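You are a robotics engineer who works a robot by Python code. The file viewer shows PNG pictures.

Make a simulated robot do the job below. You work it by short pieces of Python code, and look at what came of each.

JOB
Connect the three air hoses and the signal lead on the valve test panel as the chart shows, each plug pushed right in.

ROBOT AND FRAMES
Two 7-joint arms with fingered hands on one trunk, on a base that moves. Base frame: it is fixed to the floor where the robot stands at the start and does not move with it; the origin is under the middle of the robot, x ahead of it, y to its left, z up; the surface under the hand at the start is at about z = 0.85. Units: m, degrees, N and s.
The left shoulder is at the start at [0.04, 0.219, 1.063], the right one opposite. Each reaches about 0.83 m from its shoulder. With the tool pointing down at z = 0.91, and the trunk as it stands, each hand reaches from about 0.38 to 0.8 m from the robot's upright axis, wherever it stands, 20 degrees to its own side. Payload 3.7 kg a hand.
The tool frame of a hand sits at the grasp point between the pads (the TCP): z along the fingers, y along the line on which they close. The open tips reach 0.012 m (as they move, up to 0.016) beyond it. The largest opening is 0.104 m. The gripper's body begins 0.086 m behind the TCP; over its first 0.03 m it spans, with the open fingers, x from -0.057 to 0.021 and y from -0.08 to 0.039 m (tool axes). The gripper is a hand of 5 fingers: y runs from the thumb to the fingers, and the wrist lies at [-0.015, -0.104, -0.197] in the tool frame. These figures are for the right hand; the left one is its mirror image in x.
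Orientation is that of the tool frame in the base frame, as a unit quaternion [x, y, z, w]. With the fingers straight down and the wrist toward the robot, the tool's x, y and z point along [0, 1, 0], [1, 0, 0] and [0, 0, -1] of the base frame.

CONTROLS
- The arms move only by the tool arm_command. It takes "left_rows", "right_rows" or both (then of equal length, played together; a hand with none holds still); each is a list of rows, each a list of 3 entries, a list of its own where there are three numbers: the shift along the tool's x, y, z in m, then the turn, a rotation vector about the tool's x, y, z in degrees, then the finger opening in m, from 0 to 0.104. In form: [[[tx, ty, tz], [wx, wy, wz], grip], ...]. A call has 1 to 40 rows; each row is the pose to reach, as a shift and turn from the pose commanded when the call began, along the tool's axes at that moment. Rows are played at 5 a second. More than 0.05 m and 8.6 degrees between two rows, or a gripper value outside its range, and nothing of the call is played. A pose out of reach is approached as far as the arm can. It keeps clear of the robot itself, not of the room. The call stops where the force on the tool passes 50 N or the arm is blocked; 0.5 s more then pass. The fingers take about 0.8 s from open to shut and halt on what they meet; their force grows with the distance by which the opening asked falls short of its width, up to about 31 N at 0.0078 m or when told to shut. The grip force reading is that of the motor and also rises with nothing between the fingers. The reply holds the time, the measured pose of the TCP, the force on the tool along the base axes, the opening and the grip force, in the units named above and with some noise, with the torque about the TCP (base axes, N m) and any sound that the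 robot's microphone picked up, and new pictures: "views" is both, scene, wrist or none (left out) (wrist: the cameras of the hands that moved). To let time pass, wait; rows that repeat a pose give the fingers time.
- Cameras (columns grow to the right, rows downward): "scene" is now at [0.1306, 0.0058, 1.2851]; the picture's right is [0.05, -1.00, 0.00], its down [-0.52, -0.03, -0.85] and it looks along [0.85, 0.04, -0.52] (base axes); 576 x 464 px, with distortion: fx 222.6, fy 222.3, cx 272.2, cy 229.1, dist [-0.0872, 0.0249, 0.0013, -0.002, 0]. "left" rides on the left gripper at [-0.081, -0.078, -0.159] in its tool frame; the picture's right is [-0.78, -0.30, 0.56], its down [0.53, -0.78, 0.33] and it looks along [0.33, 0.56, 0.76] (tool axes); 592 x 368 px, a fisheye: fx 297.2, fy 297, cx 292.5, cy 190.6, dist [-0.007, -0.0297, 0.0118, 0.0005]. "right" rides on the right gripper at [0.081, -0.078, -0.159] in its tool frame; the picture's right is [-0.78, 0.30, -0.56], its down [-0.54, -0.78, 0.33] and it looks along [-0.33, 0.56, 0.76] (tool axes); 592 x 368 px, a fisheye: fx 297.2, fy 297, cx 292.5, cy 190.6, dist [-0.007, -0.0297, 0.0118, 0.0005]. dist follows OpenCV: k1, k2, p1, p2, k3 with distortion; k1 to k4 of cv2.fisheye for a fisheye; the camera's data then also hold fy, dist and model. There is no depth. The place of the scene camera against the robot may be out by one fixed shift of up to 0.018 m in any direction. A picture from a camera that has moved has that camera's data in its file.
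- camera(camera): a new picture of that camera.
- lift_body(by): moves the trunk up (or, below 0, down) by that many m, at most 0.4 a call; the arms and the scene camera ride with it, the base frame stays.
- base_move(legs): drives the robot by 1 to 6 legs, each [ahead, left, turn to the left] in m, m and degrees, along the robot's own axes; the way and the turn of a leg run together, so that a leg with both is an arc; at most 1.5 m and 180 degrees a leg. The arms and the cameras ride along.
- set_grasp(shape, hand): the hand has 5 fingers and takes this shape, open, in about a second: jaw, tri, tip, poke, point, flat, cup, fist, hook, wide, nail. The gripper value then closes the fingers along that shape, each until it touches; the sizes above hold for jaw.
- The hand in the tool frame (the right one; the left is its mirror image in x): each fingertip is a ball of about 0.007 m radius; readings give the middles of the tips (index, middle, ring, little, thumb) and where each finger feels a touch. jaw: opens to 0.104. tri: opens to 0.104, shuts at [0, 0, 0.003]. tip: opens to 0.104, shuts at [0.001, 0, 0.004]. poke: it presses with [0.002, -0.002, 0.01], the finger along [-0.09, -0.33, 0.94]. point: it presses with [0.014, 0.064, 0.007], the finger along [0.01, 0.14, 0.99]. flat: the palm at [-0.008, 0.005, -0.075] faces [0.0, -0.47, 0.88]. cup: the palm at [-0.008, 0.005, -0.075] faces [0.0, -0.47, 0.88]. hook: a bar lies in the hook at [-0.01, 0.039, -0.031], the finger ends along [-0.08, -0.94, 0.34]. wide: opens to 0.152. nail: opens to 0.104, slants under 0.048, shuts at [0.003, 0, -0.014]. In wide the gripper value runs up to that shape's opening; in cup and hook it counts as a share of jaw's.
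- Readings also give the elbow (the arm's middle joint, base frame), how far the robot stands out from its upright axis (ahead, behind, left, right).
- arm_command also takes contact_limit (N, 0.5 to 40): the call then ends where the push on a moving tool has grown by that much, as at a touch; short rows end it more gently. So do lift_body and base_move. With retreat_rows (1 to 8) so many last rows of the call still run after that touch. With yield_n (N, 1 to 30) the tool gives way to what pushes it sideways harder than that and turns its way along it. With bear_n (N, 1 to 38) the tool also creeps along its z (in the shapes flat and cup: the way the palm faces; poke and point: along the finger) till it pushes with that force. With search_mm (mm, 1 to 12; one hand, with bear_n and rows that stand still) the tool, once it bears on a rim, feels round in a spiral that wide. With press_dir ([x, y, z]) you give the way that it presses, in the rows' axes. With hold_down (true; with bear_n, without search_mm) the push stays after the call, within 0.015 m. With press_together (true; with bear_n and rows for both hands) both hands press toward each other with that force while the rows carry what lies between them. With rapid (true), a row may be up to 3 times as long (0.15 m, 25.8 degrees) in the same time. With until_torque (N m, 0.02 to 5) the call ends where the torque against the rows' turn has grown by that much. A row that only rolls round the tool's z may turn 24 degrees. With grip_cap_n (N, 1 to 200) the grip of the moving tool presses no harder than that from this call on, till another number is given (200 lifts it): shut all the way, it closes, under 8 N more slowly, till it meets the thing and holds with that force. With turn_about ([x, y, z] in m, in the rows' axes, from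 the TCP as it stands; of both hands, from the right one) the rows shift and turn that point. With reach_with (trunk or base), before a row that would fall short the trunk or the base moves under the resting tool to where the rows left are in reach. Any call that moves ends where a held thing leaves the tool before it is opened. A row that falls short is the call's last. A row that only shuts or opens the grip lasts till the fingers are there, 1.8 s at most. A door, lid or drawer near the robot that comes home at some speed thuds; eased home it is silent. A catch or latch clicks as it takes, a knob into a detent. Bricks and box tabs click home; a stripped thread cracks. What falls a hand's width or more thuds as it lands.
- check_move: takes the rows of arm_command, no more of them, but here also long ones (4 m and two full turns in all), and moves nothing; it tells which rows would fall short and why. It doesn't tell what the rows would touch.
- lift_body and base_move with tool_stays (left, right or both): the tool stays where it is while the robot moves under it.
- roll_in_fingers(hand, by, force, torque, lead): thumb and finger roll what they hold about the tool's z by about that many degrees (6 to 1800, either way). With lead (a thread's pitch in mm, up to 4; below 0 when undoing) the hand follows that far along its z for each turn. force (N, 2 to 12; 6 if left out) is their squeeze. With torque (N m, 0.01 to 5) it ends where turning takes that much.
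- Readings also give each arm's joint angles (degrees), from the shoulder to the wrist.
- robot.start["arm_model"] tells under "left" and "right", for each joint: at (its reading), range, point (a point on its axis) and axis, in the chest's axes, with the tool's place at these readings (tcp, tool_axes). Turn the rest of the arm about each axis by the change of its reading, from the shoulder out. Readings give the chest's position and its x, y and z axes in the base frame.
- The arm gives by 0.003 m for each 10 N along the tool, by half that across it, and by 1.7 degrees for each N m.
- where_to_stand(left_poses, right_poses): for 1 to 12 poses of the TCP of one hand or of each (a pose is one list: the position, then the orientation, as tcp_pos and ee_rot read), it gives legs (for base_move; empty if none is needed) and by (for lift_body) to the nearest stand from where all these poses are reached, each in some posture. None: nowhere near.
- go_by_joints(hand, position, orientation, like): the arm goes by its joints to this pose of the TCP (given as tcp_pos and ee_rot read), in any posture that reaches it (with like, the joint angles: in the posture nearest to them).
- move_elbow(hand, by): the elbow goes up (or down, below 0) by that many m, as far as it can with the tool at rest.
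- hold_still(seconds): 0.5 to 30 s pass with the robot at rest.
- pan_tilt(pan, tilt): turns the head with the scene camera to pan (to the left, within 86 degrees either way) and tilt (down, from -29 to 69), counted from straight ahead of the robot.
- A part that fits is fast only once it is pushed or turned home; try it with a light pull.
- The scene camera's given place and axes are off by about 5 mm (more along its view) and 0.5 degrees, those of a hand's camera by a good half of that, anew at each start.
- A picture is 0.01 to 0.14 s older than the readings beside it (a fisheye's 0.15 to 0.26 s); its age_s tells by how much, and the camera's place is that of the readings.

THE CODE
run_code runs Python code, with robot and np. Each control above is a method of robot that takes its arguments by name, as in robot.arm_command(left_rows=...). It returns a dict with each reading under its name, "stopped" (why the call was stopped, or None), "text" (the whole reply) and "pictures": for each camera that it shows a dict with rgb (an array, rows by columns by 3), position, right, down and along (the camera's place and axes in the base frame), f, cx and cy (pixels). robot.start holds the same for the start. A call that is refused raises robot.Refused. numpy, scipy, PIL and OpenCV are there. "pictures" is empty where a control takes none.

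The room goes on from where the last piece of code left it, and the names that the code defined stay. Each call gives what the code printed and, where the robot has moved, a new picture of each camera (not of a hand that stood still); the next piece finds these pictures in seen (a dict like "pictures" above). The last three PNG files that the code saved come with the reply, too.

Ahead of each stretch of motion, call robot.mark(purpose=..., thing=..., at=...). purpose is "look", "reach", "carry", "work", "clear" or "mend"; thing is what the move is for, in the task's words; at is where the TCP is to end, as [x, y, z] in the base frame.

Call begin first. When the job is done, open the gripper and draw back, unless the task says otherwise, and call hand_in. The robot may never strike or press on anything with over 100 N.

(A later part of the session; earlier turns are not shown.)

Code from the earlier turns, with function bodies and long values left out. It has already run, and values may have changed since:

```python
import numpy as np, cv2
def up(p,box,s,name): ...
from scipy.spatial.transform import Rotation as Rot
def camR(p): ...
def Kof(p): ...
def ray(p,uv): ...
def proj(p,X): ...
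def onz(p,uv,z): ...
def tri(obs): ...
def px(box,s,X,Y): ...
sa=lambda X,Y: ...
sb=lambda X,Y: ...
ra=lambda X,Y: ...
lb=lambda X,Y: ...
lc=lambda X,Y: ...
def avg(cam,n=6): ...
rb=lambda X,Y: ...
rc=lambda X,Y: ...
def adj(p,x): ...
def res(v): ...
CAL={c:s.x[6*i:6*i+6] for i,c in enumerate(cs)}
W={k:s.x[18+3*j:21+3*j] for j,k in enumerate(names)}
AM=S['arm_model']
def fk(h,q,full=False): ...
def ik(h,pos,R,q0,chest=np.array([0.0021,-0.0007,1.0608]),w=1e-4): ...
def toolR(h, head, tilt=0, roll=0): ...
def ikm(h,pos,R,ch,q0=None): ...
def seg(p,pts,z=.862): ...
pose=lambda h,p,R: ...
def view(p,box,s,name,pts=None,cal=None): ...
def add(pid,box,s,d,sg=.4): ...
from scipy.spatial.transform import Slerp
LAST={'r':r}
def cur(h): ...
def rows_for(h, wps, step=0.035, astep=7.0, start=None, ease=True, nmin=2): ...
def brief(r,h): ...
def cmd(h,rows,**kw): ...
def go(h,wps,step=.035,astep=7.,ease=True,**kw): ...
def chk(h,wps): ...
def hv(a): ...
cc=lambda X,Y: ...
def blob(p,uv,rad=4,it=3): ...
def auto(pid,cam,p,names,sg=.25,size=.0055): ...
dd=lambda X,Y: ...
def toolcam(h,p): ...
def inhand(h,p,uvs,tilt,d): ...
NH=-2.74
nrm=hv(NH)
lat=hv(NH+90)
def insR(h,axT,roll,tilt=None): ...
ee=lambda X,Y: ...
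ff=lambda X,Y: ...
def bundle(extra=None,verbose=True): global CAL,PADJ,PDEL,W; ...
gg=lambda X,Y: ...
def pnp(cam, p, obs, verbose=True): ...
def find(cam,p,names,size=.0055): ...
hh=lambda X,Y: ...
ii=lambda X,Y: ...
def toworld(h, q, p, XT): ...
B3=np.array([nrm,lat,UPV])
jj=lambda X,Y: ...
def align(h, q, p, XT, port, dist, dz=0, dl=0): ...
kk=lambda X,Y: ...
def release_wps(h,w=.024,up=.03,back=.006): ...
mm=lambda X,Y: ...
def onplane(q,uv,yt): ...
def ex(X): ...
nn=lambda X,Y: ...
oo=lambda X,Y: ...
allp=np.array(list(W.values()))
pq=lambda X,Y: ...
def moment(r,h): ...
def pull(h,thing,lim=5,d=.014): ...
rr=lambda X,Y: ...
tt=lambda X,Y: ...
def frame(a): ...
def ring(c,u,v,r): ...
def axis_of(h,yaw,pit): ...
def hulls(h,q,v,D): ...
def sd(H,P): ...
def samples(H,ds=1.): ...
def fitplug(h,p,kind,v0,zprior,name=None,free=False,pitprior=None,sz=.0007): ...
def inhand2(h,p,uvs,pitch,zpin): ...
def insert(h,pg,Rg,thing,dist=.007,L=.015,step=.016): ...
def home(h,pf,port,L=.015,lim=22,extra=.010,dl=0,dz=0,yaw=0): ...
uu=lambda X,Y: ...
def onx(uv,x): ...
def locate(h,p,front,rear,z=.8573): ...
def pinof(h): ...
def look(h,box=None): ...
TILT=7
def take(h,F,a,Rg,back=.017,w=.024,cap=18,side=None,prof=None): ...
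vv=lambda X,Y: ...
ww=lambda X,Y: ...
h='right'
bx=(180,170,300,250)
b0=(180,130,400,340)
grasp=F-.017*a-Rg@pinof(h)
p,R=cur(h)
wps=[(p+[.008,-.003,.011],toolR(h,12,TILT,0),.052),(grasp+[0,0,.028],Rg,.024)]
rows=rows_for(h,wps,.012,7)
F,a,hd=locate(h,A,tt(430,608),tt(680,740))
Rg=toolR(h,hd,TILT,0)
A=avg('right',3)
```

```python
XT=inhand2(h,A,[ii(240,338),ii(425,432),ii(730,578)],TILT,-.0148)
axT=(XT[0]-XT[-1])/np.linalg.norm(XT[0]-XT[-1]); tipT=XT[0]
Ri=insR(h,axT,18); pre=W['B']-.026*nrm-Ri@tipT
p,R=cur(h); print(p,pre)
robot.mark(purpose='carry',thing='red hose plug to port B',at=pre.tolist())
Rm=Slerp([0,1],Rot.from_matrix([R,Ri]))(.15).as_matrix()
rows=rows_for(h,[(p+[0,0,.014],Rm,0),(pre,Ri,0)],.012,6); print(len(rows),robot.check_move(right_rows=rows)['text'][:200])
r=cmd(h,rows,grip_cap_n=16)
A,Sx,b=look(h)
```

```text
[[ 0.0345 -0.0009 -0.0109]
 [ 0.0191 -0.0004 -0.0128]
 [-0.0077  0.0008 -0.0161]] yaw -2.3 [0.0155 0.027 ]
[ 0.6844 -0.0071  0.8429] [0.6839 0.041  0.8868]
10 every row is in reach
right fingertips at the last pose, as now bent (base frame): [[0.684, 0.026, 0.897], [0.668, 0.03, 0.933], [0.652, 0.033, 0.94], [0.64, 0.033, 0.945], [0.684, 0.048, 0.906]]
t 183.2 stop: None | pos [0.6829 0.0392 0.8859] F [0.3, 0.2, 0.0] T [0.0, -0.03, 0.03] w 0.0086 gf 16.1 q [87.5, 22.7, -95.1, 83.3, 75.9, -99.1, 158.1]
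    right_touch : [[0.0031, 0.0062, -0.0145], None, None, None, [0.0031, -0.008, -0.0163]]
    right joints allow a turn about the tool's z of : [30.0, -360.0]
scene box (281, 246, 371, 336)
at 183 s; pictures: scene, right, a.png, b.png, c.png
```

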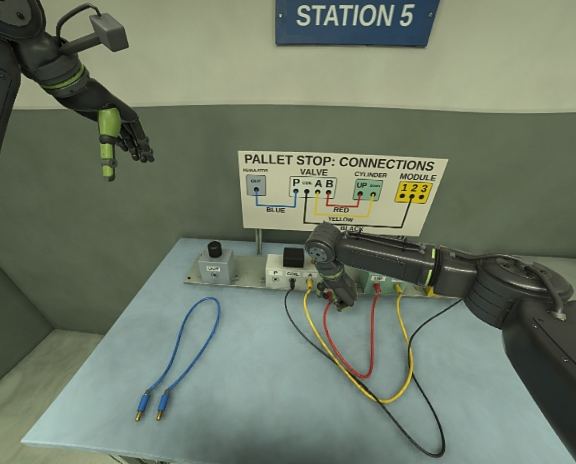

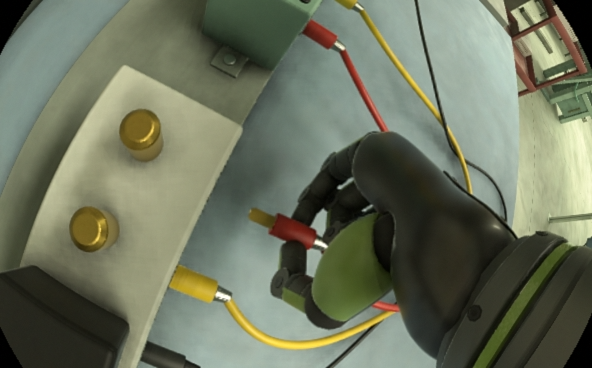

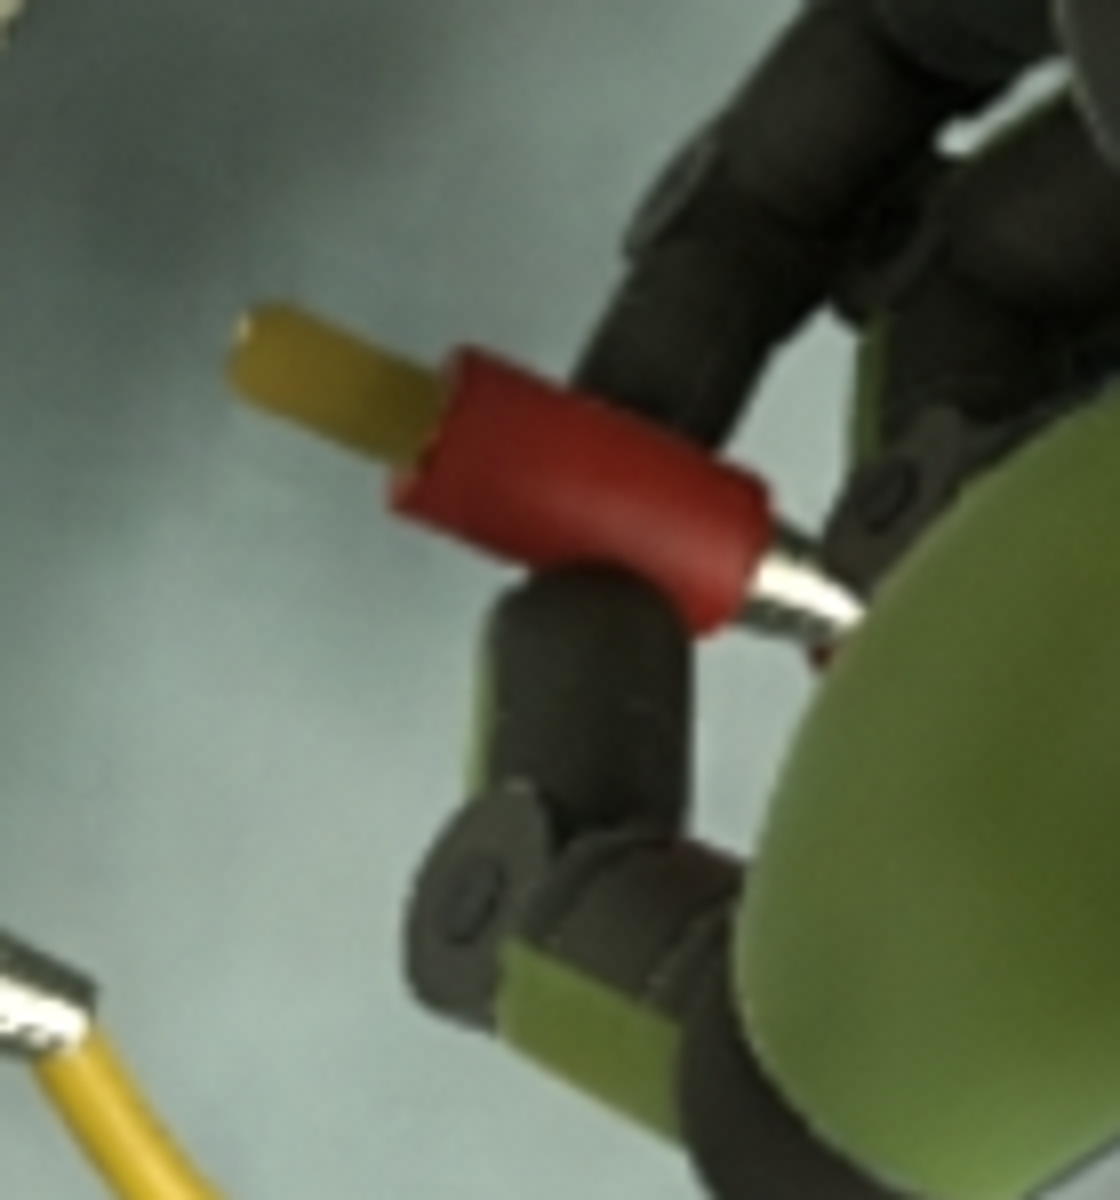

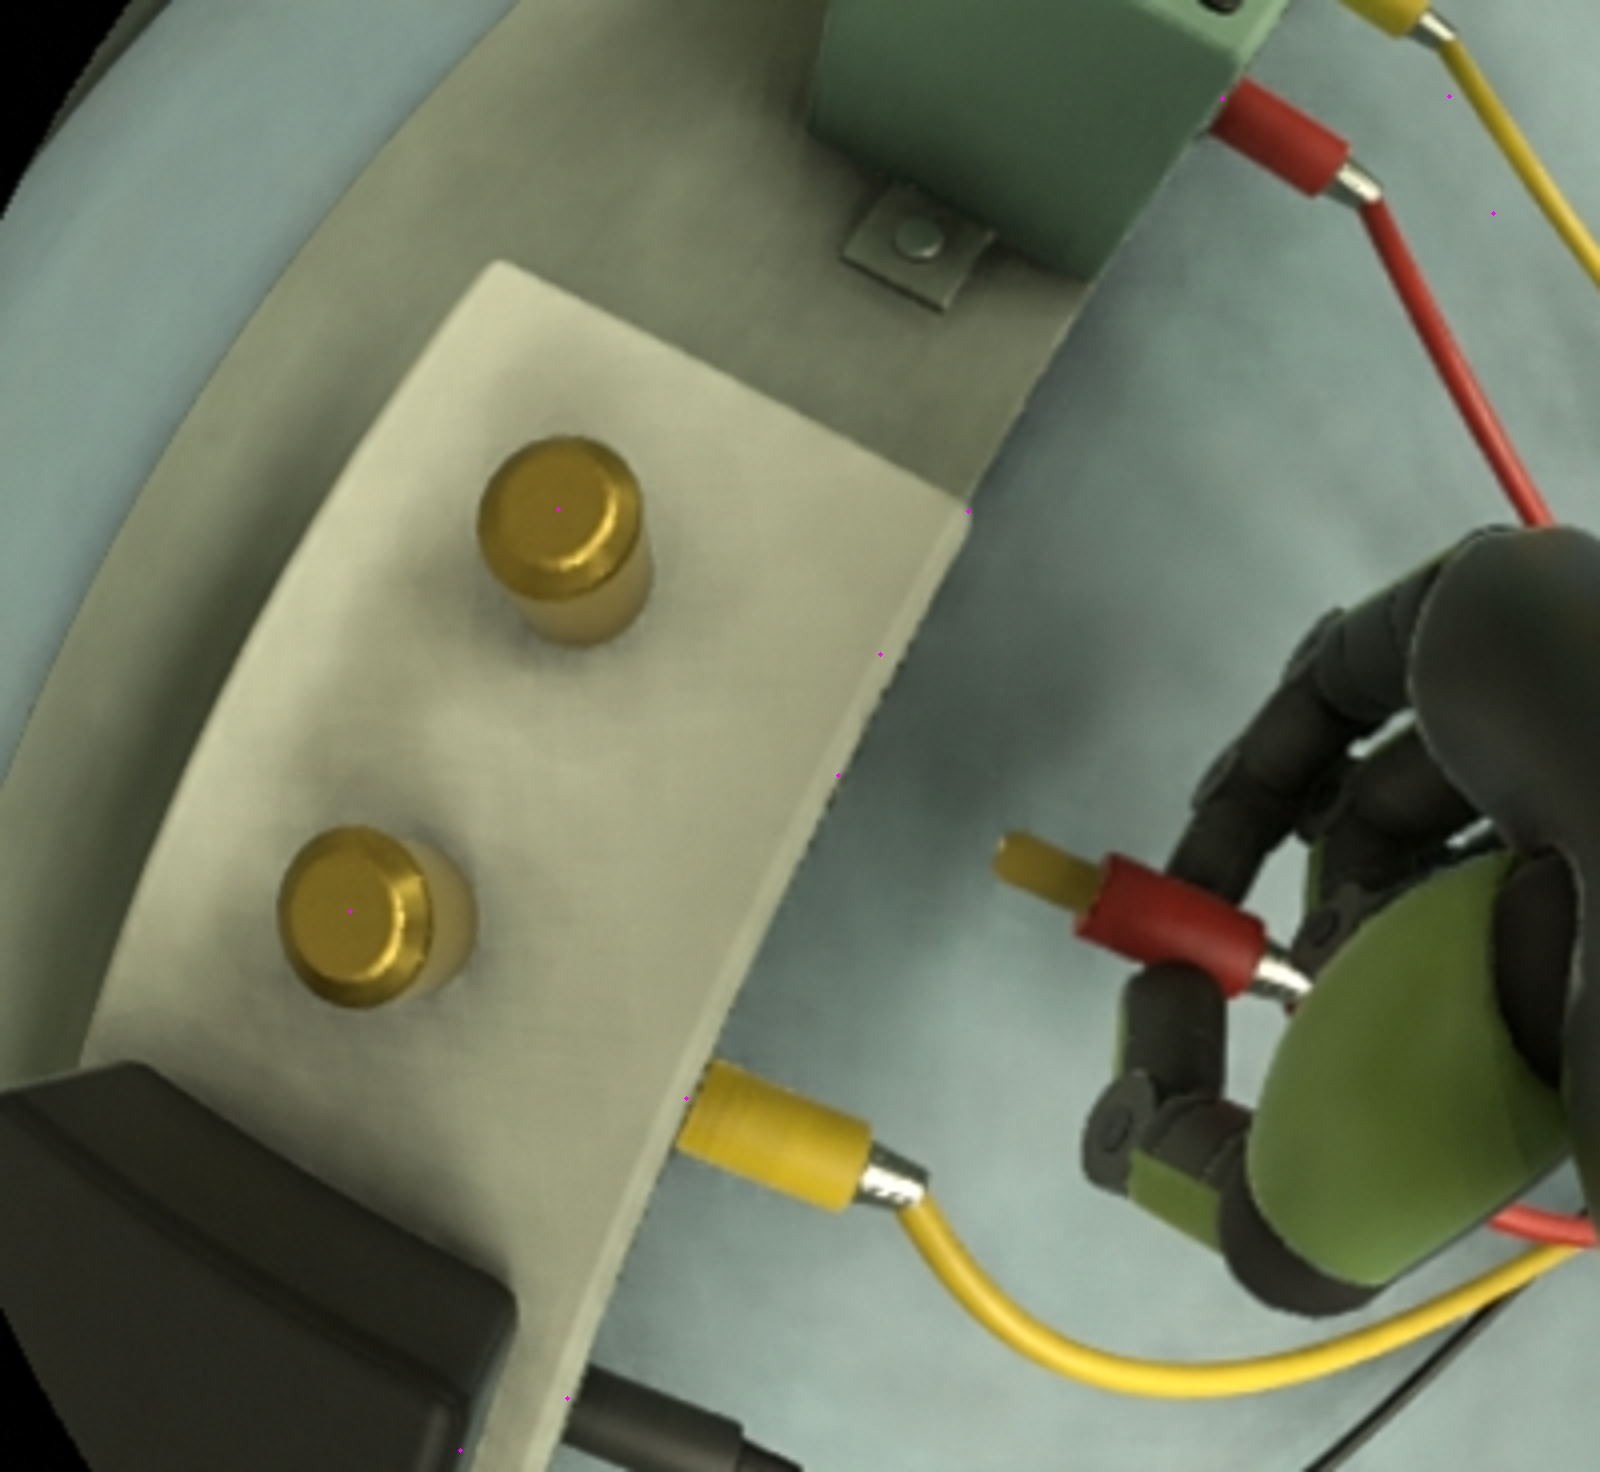

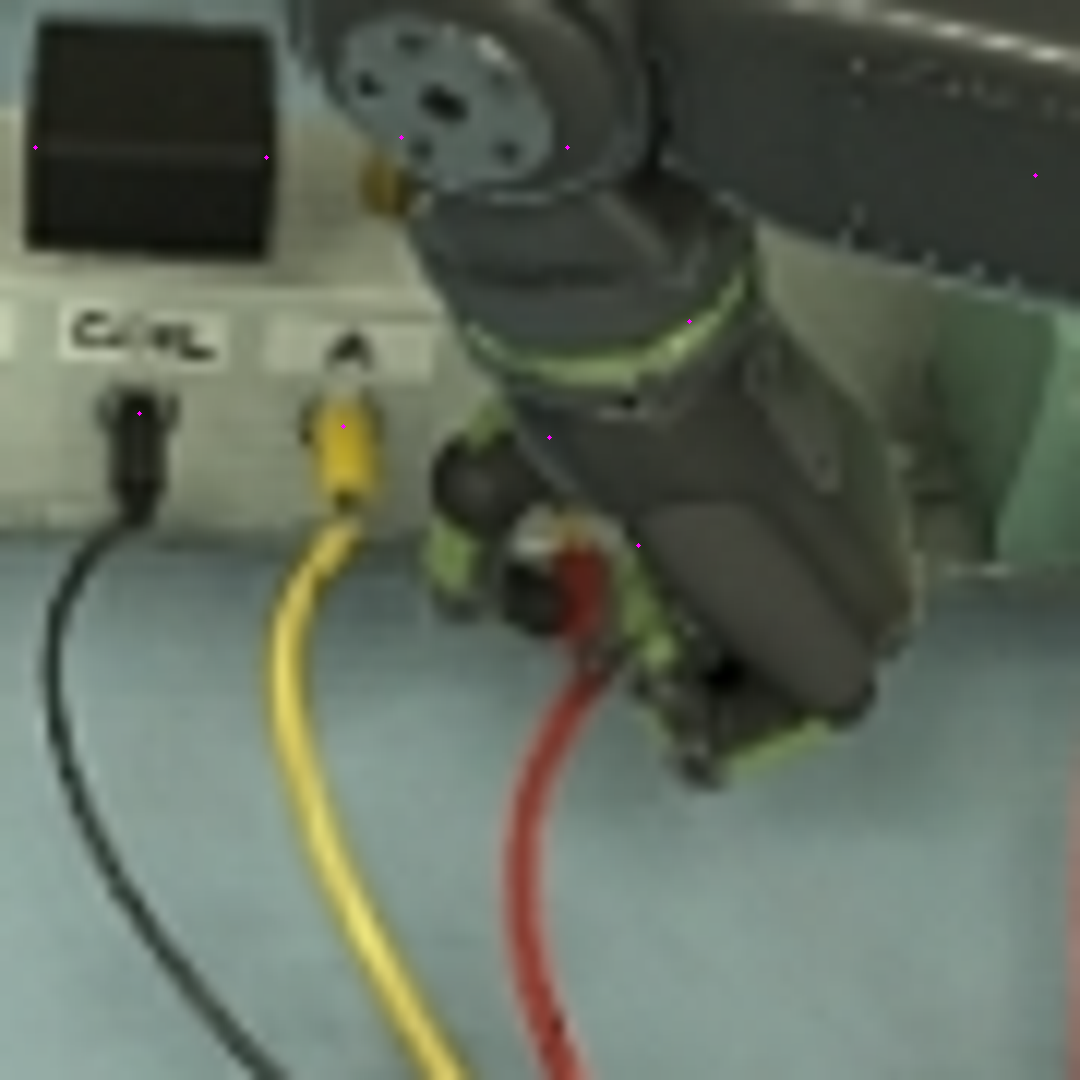

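```python
print(LAST['r'][h+'_fingertips'])
def insert(h,pg,Rg,thing,dist=.007,L=.015,step=.016,cap=16):
    robot.mark(purpose='work',thing=thing,at=(pg+(dist+L)*nrm).tolist())
    r=go(h,[(pg,Rg,0)],step=step,astep=5,views='wrist',grip_cap_n=cap); pic=r['pictures'][h]
    p,R=cur(h); print('off aim',np.round(1000*B3@(p-pg),1)); pf=pg+dist*nrm
    if r[h+'_grip_width']<.004: print('LOST'); return pic,pf,None
    off=(pg-p); off=off-nrm*(nrm@off)
    r=go(h,[(p+off+.003*nrm,R,0),(p+off+(dist+L+.002)*nrm,R,0)] if np.linalg.norm(off)>.0008 else [(p+(dist+L+.002)*nrm,R,0)],step=.004,ease=False,contact_limit=4,views='wrist')
    d=B3@(np.array(r[h+'_tcp_pos'])-pf); print('depth',np.round(1000*d,1))
    return pic,pf,d
X=inhand2(h,A,[ii(243,335),ii(428,428),ii(735,562)],TILT,-.0152)
q=pnp(h,A,{'A':gg(686,1097),'UP':gg(1222,100),'COIL':gg(567,1398)})
pg,Rg=align(h,q,A,X,'B',.006,dz=-.0006)
print(pg, cur(h)[0])
pic,pf,d=insert(h,pg,Rg,'red hose plug into port B',dist=.006,L=.0155)
view(LAST['r']['pictures'][h],(180,150,360,320),6,'a.png')
```

```text
[[0.0035, 0.0103, -0.0134], [-0.0098, -0.0035, -0.0569], [-0.0247, -0.0054, -0.0658], [-0.0379, -0.0048, -0.0712], [0.0027, -0.013, -0.016]]
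[[ 0.0345 -0.0008 -0.0113]
 [ 0.0191 -0.0002 -0.0132]
 [-0.0075  0.002  -0.0165]] yaw -3.8 [0.0155 0.0269]
pnp [-0.1  0.3 -0.2] [ 0.08  0.03 -0.01] rms px 0.12
tip now [-25.8  -1.8  -2.3] axis [1.7 0.2]
[0.7029 0.0411 0.8877] [0.6829 0.0392 0.8859]
t 184.5 stop: None | pos [0.7032 0.0405 0.889 ] F [-0.3, 0.3, -0.7] T [0.0, 0.0, 0.02] w 0.0086 gf 16.1 q [87.7, 20.0, -94.2, 76.4, 76.3, -99.2, 155.6]
    right_touch : [[0.0032, 0.0061, -0.0154], None, None, None, [0.0033, -0.0077, -0.0157]]
    right joints allow a turn about the tool's z of : [30.0, -360.0]
off aim [ 0.3 -0.6  1.3]
t 186.1 stop: stopped in row 5 (right hand): the force on the tool changed by as much as was asked; the commanded pose now lies on the row's line, as far along as the tool got | pos [0.7156 0.0423 0.8874] F [-0.8, -1.3, -1.0] T [0.03, -0.01, -0.08] w 0.0084 gf 16.3 q [87.3, 18.6, -94.0, 72.8, 75.7, -98.8, 153.6]
    right_touch : [[0.0042, 0.0062, -0.0147], None, None, None, [0.0035, -0.007, -0.0162]]
    right joints allow a turn about the tool's z of : [40.0, -360.0]
    stopped in row 5 (right hand) : the force on the tool changed by as much as was asked; the commanded pose now lies on the row's line, as far along as the tool got
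depth [ 6.6  1.8 -0.3]
at 186 s; pictures: scene, right, a.png
```

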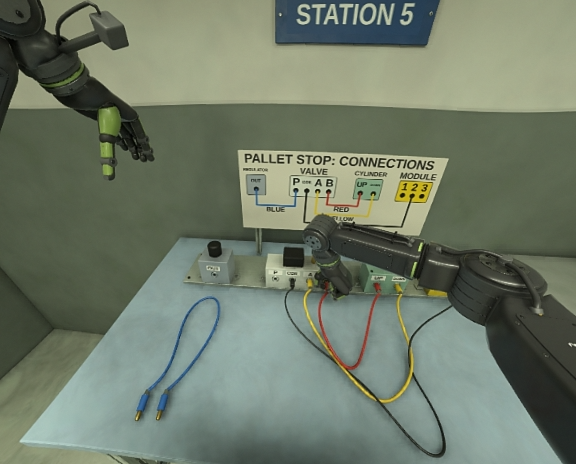

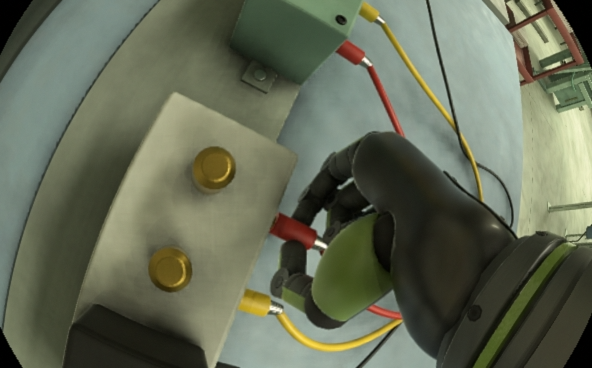

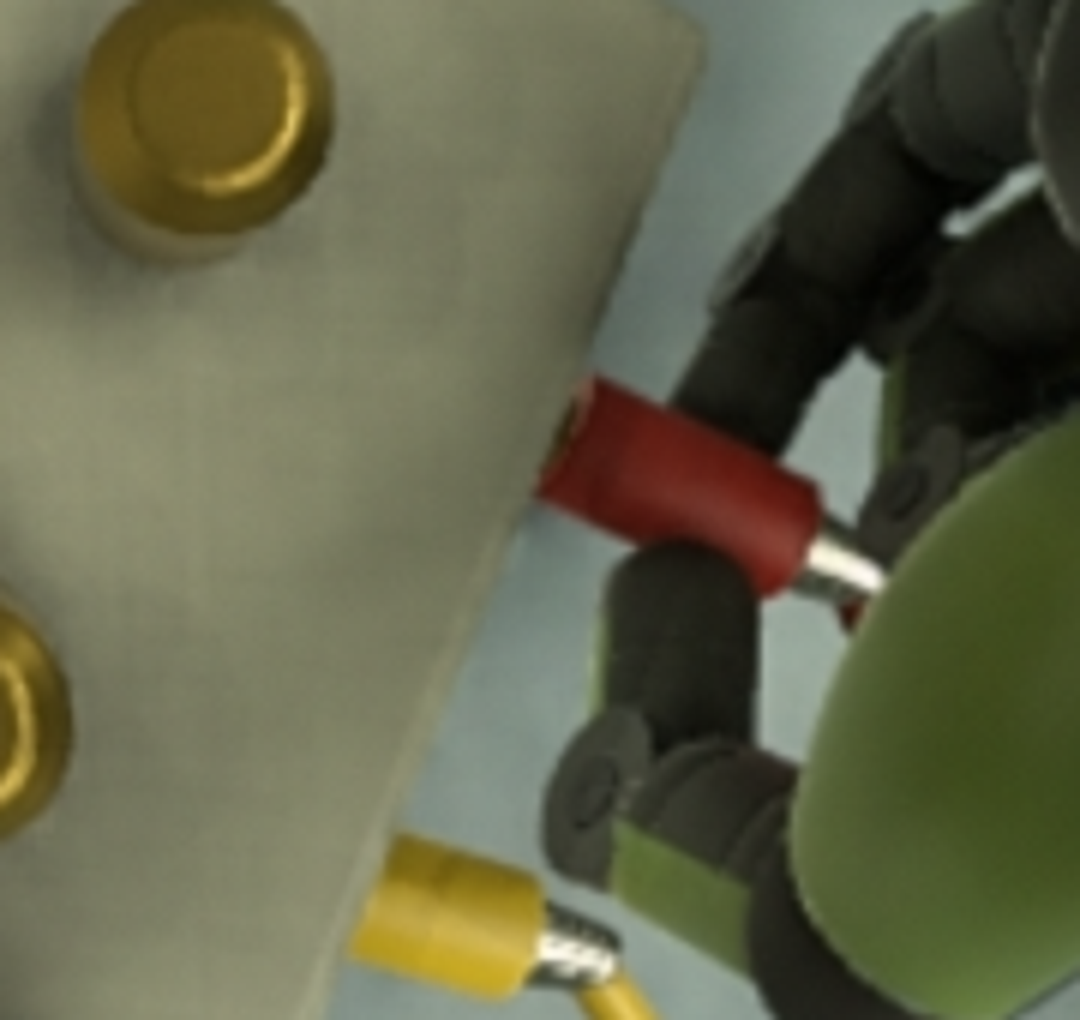

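```python
r=home(h,pf,'B',L=.0155,lim=24,extra=.012,dl=-.0012,yaw=-2)
print([l for l in r['text'].split('\n') if 'heard' in l], r[h+'_fingertips'])
view(r['pictures'][h],(180,150,360,320),6,'a.png')
```

```text
t 187.7 stop: None | pos [0.7288 0.0418 0.885 ] F [-17.5, -0.8, -2.2] T [0.03, -0.22, -0.13] w 0.0066 gf 31.2 q [86.8, 15.9, -93.8, 66.0, 75.5, -98.4, 151.3]
    right_touch : [[0.0028, 0.0077, -0.0151], None, None, None, [0.0013, -0.0061, -0.0164]]
    right joints allow a turn about the tool's z of : [50.0, -140.0]
    heard : snap
depth [19.8  2.  -2.7] M [ 0.0085  0.0303 -0.0616] pinch [-0.0129  0.0042 -0.0016]
['heard: snap'] [[0.0031, 0.0102, -0.0129], [-0.0098, -0.0035, -0.0569], [-0.0246, -0.0047, -0.0655], [-0.0379, -0.0048, -0.0712], [0.0005, -0.0113, -0.0167]]
at 188 s; pictures: scene, right, a.png
```

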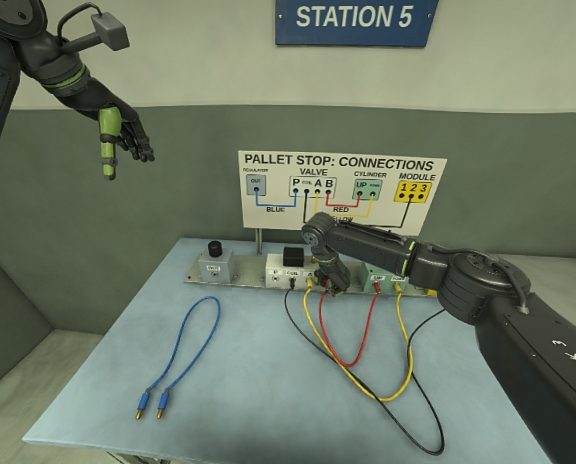

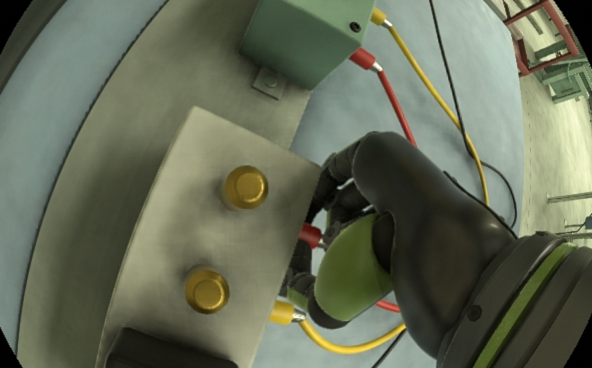

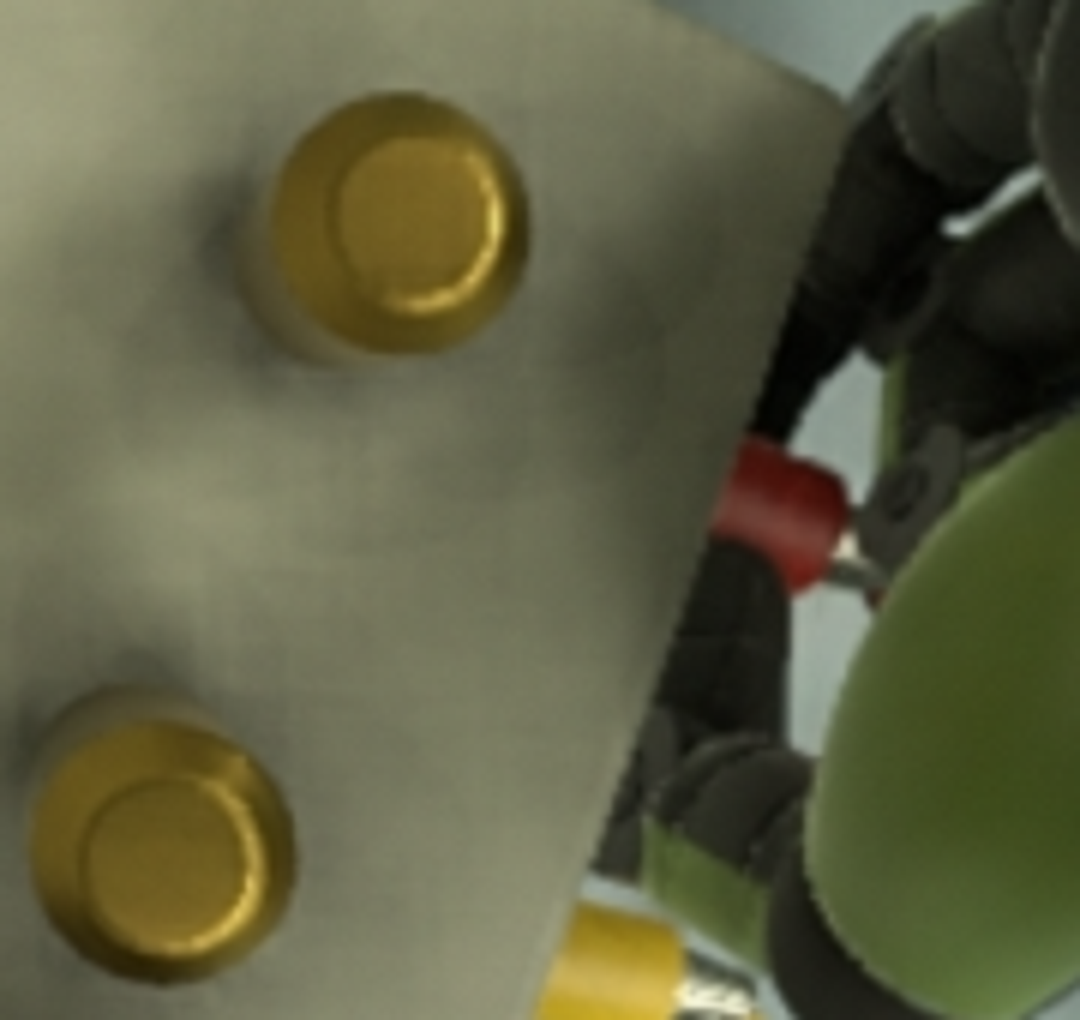

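```python
r=pull(h,'red hose plug in port B',d=.015,lim=5)
print(r[h+'_fingertips'])
view(r['pictures'][h],(180,150,360,320),6,'a.png')
```

```text
t 189.8 stop: stopped in row 8 (right hand): the force on the tool changed by as much as was asked; the commanded pose now lies on the row's line, as far along as the tool got | pos [0.7262 0.0409 0.8859] F [1.8, 0.2, -3.1] T [0.02, 0.03, 0.05] w 0.0065 gf 30.8 q [86.9, 17.2, -93.4, 69.1, 75.3, -98.9, 152.9]
    right_touch : [[0.0036, 0.0071, -0.0144], None, None, None, [0.0024, -0.0065, -0.0167]]
    right joints allow a turn about the tool's z of : [40.0, -260.0]
    stopped in row 8 (right hand) : the force on the tool changed by as much as was asked; the commanded pose now lies on the row's line, as far along as the tool got
moved [-2.6 -1.   0.9]
[[0.0043, 0.01, -0.0131], [-0.0098, -0.0035, -0.0569], [-0.0246, -0.0047, -0.0655], [-0.0379, -0.0048, -0.0712], [0.0023, -0.0119, -0.0166]]
at 190 s; pictures: scene, a.png
```

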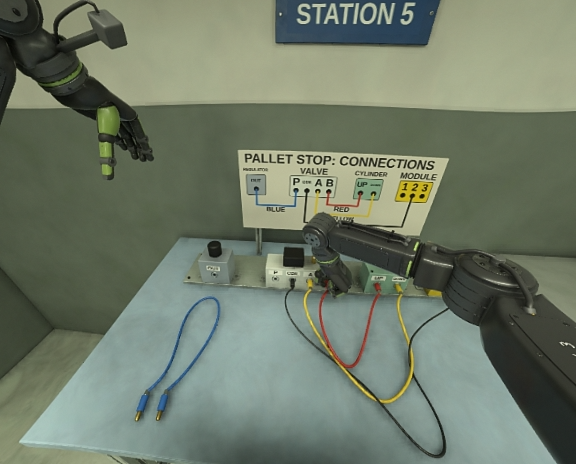

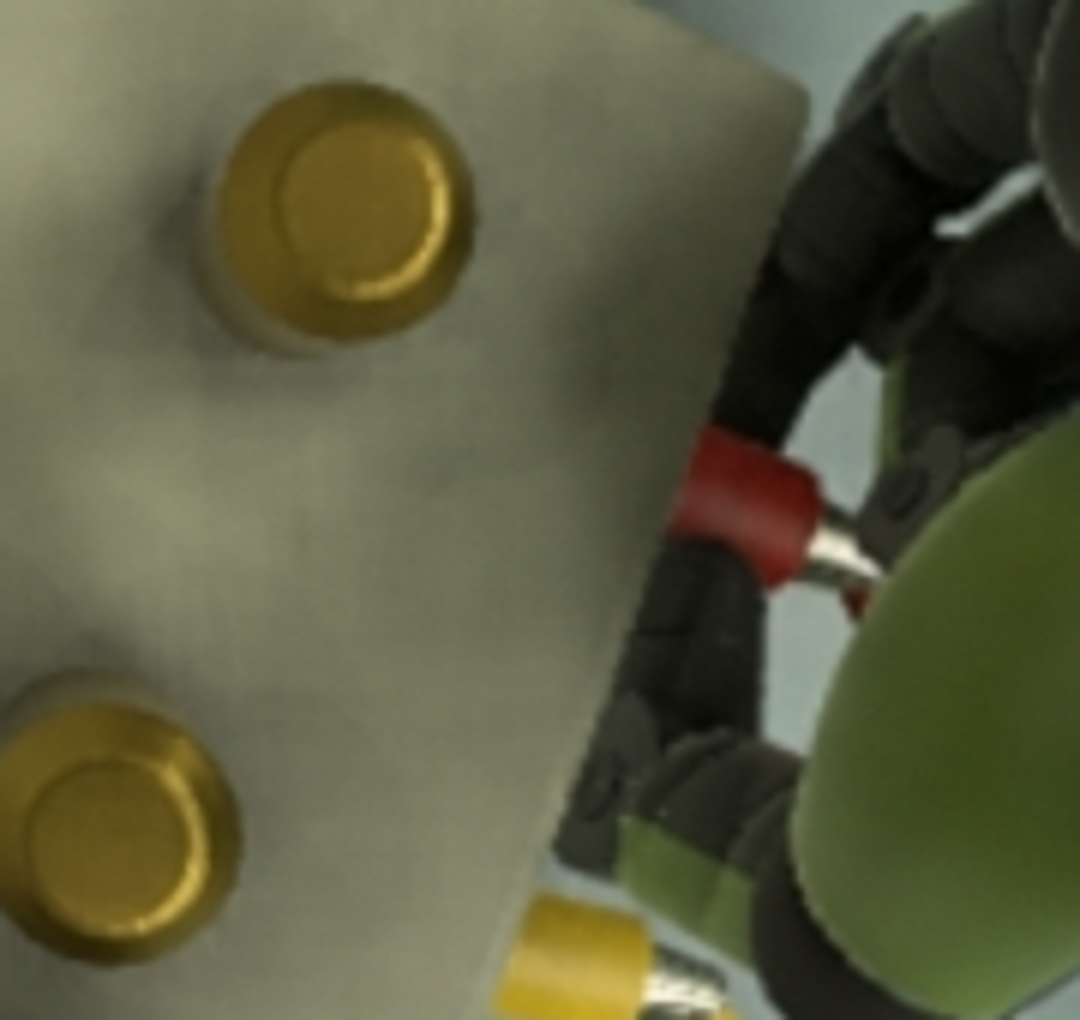

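```python
w1,w2=release_wps(h,w=.022,up=.03,back=.014)
w1=[(w1[0][0]-.002*nrm-.001*lat,w1[0][1],.022)]
park=np.array([.57,-.20,1.04]); Rp=toolR(h,50,0,0)
robot.mark(purpose='clear',thing='red hose plug in port B',at=park.tolist())
r=go(h,w1,ease=False,grip_cap_n=18)
if not r['stopped'] and r[h+'_grip_width']>.017 and np.linalg.norm(r[h+'_contact_force'])<2.5:
    p,R=cur(h)
    rows=rows_for(h,[w2,(w2[0]+[-.035,-.03,.05],toolR(h,5,5,12),.03),(park,Rp,.04)],.028,6)
    t=robot.check_move(right_rows=rows)['text']; print(len(rows),t[:200])
    if t.startswith('every'): r=cmd(h,rows,views='both')
```

```text
t 192.1 stop: None | pos [0.7256 0.0399 0.8865] F [-0.6, -0.3, -0.6] T [0.01, 0.01, -0.01] w 0.0227 gf 0.1 q [87.0, 17.1, -93.3, 68.6, 75.3, -99.0, 152.5]
    right joints allow a turn about the tool's z of : [50.0, -250.0]
15 every row is in reach
right fingertips at the last pose, as now bent (base frame): [[0.584, -0.211, 1.054], [0.559, -0.204, 1.088], [0.547, -0.215, 1.097], [0.539, -0.224, 1.104], [0.555, -0.185, 1.05
t 196.3 stop: None | pos [ 0.5672 -0.199   1.0408] F [-0.9, -0.2, 0.2] T [-0.02, -0.01, 0.0] w 0.0383 gf 0.0 q [120.1, 74.2, -104.7, 125.9, 67.5, -96.5, 87.1]
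    right joints allow a turn about the tool's z of : [100.0, -230.0]
at 196 s; pictures: scene, right
```

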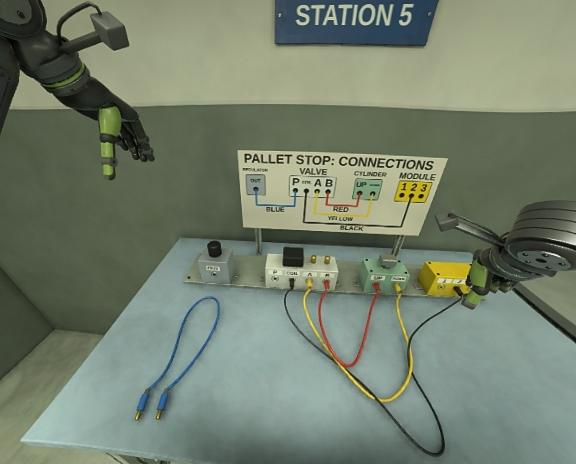

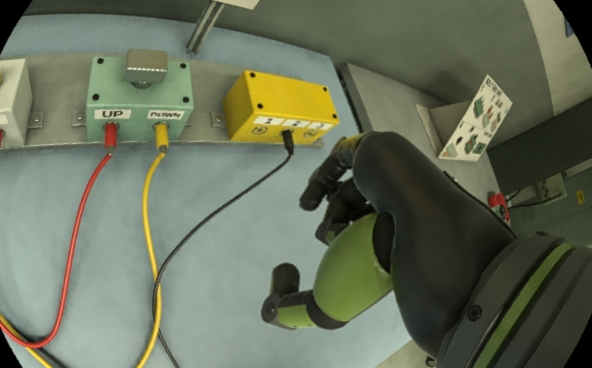

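```python
S=avg('scene',4); Lp=avg('left',3); RP=avg('right',3)
view(S,(120,380,190,430),16,'a.png'); view(Lp,(0,0,592,368),2,'b.png',allp,CAL['left']); view(S,(190,230,350,310),8,'c.png',allp,CAL['scene'])
print(CAL, list(W.keys()))
h='left'; p,R=cur(h); print(p,R.round(2))
```

```text
{'scene': array([-0.0041,  0.0116, -0.0064,  0.0007, -0.0004, -0.0035]), 'left': array([ 0.0004,  0.0009, -0.0021,  0.0008, -0.0024, -0.0047]), 'right': array([ 0.001 ,  0.001 ,  0.0008, -0.0055,  0.0022,  0.0006])} ['OUT', 'P', 'COIL', 'A', 'B', 'UP', 'DOWN', 'k1tip', 'k2tip', 'k1end', 'k2end', 'y1tip', 'y2tip', 'r1tip', 'r2tip', 'b1tip', 'b2tip', 'chBL', 'chTR', 'ch1', 'ch2', 'ch3', 'chK', 'chY', 'chOUT', 'chBlu', 'chK2', 'M3', 'vTR', 'vBR', 'sc1', 'sc2', 'sc3', 'M2', 'M1', 'chA', 'chB', 'chC', 'mo1', 'mo2', 'mo3', 'mo4', 'pl1', 'pl2', 'pl4', 'sc4', 'br1', 'br2', 'co1', 'co2', 'kn', 'st1', 'st2', 'st3']
[0.6509 0.4474 1.263 ] [[ 0.01  1.   -0.  ]
 [ 1.   -0.01  0.  ]
 [-0.   -0.   -1.  ]]
at 196 s; pictures: a.png, b.png, c.png
```

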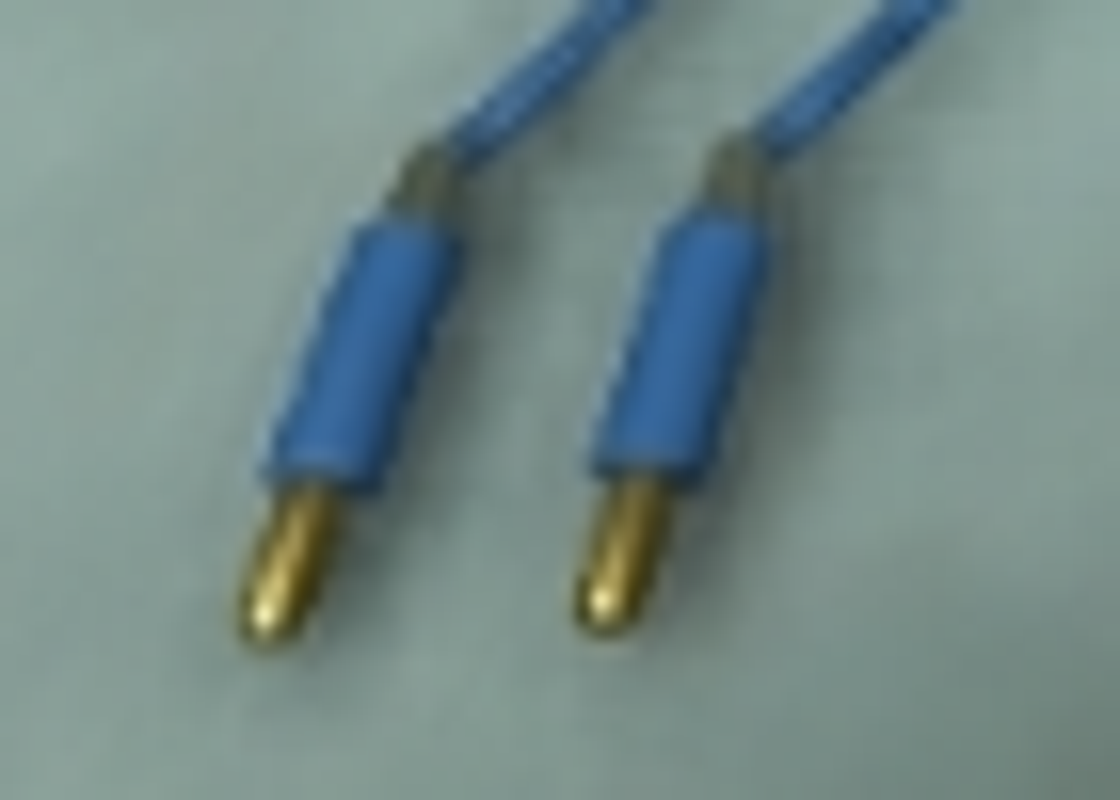

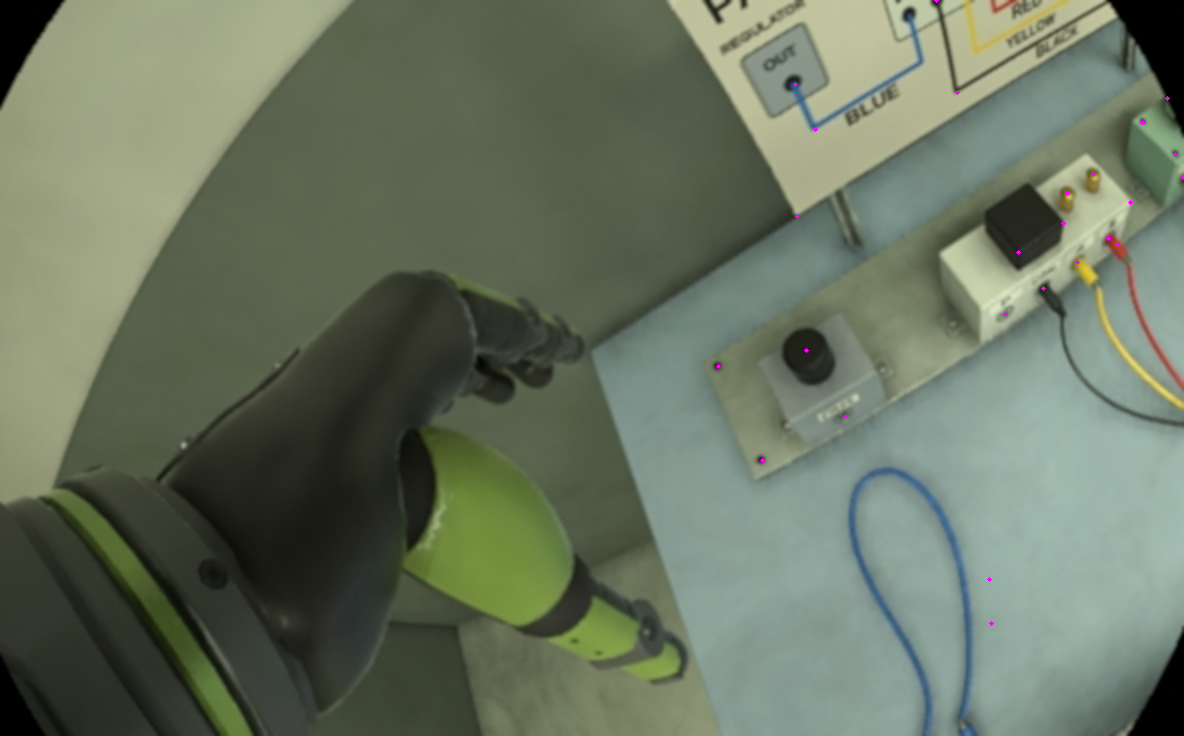

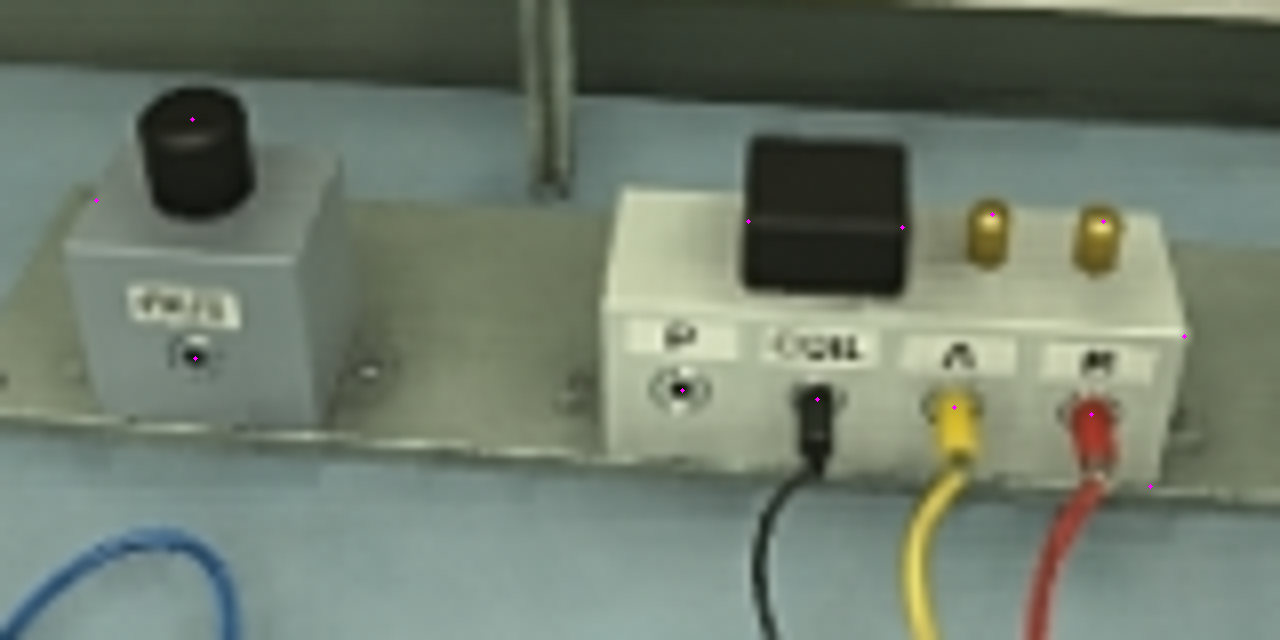

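```python
bb=(120,380,190,430)
F1,a1,h1=locate('scene',S,px(bb,16,322,478),px(bb,16,410,228))
F2,a2,h2=locate('scene',S,px(bb,16,648,470),px(bb,16,718,222))
print(AM['left']['range'])
def longrows(h,poses,g=.024):
    p0,R0=cur(h); out=[]
    for P_,R_ in poses: out.append([(R0.T@(P_-p0)).round(5).tolist(),np.degrees(Rot.from_matrix(R0.T@R_).as_rotvec()).round(3).tolist(),g])
    return out
Rg=toolR(h,h1%360,TILT,0); g1=F1-.016*a1-Rg@pinof(h)
def insP(port,roll,d):
    Ri=toolR(h,NH,TILT,-roll); return W[port]-(d+.032)*nrm-Ri@pinof(h),Ri
poses=[(g1+[0,0,.036],Rg),(g1,Rg),(g1+[0,0,.04],Rg),(np.array([.52,.43,.92]),toolR(h,120,TILT,0)),(np.array([.60,.33,.93]),toolR(h,60,TILT,-5)),insP('P',20,.05),insP('P',20,-.02)]
print(robot.check_move(left_rows=longrows(h,poses))['text'])
ch=np.array(LAST['r']['chest position']); q0=np.array(LAST['r']['left_joint angles'])
for P_,R_ in poses+[insP('OUT',5,-.02)]:
    q0,e,m=ikm(h,P_,R_,ch,q0); print(np.round(P_,3),np.round(q0),round(e,4),round(m))
print(robot.where_to_stand(left_poses=[list(P_)+list(Rot.from_matrix(R_).as_quat()) for P_,R_ in poses])['text'])
```

```text
front [0.4191 0.4309 0.8573] len 0.026904551481948286 heading -173.406968707372
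front [0.4227 0.3918 0.8573] len 0.02694116765534177 heading -173.11028144287786
[[-66.0, 170.0], [-23.0, 147.0], [-147.0, 147.0], [2.0, 144.0], [-164.0, 164.0], [-115.0, 115.0], [-172.0, 172.0]]
left hand would fall short: row 5, 6 (row 5: joint 6, 7 at its end (1 is at the shoulder); short by 0.024 m and 56.0 degrees; another posture of the arm reaches the last pose; with reach_with the robot looks for a place from which the rows are in reach)
left fingertips at the last pose, as now bent (base frame): [[0.744, 0.232, 0.866], [0.727, 0.233, 0.863], [0.71, 0.235, 0.865], [0.693, 0.239, 0.882], [0.733, 0.123, 0.907]]
[0.436 0.432 0.878] [ 16.  84. -29. 123. 113. -64. -55.] 0.0 21
[0.436 0.432 0.842] [ 11.  80. -29. 121. 108. -63. -57.] 0.0 23
[0.436 0.432 0.882] [ 12.  83. -24. 123. 112. -65. -55.] 0.0 21
[0.52 0.43 0.92] [  92.   53. -100.   93.  124. -100. -107.] 0.0 15
[0.6  0.33 0.93] [ 103.   21. -113.   83.  114. -105. -151.] 0.0 10
[0.666 0.182 0.887] [ 111.    3. -129.   96.   90.  -67. -172.] 0.0565 0
[0.736 0.179 0.887] [ 112.   -2. -138.   87.   90.  -57. -172.] 0.0828 0
[0.744 0.366 0.886] [ 114.   11. -147.   97.   76.  -66. -172.] 0.0909 0
legs: [[0.075, 0.0, 0.0]]
by: 0.0
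at 196 s; pictures: scene
```

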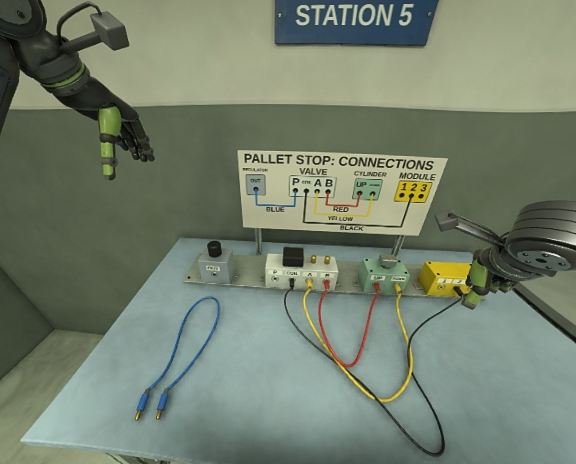

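```python
Rg=toolR(h,186.6,TILT,0)
for port,roll,mid in (('OUT',5,[[.50,.44,.92],[.58,.42,.915]]),('P',20,[[.50,.37,.92],[.58,.28,.915]])):
    poses=[(g1+[0,0,.036],Rg),(g1,Rg),(g1+[0,0,.04],Rg),(np.array(mid[0]),toolR(h,245,TILT,0)),(np.array(mid[1]),toolR(h,305,TILT,-5)),insP(port,roll,.05),insP(port,roll,-.03)]
    print(port,robot.check_move(left_rows=longrows(h,poses))['text'])
    q0=np.array(LAST['r']['left_joint angles'])
    for P_,R_ in poses:
        q0,e,m=ikm(h,P_,R_,ch,q0); print(np.round(P_,3),np.round(q0),round(e,4),round(m))
```

```text
OUT every row is in reach
left fingertips at the last pose, as now bent (base frame): [[0.762, 0.423, 0.88], [0.746, 0.425, 0.877], [0.728, 0.427, 0.879], [0.711, 0.426, 0.896], [0.751, 0.307, 0.891]]
[0.436 0.432 0.878] [ 16.  84. -29. 123. 113. -64. -55.] 0.0 21
[0.436 0.432 0.842] [ 11.  80. -29. 121. 108. -63. -57.] 0.0 23
[0.436 0.432 0.882] [ 12.  83. -24. 123. 112. -65. -55.] 0.0 21
[0.5  0.44 0.92] [ 22.  96. -33. 134.  78. -41.  24.] 0.0 10
[0.58  0.42  0.915] [ 83.  64. -89. 129.  51. -88. 104.] 0.0 15
[0.674 0.37  0.886] [  96.   29. -111.   91.   74.  -97.  152.] 0.0 18
[0.754 0.366 0.886] [  91.   20. -105.   65.   69.  -95.  136.] 0.0 20
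P every row is in reach
left fingertips at the last pose, as now bent (base frame): [[0.754, 0.232, 0.866], [0.737, 0.232, 0.863], [0.72, 0.235, 0.865], [0.703, 0.239, 0.882], [0.743, 0.122, 0.907]]
[0.436 0.432 0.878] [ 16.  84. -29. 123. 113. -64. -55.] 0.0 21
[0.436 0.432 0.842] [ 11.  80. -29. 121. 108. -63. -57.] 0.0 23
[0.436 0.432 0.882] [ 12.  83. -24. 123. 112. -65. -55.] 0.0 21
[0.5  0.37 0.92] [ 41.  78. -47. 140.  63. -59.  40.] 0.0 4
[0.58  0.28  0.915] [  97.   35. -105.  124.   59.  -91.  129.] 0.0 20
[0.666 0.182 0.887] [  92.   10. -102.   79.   83.  -92.  161.] 0.0 11
[0.746 0.178 0.887] [ 88.   0. -97.  51.  77. -92. 142.] 0.0 23
at 196 s; pictures: scene
```

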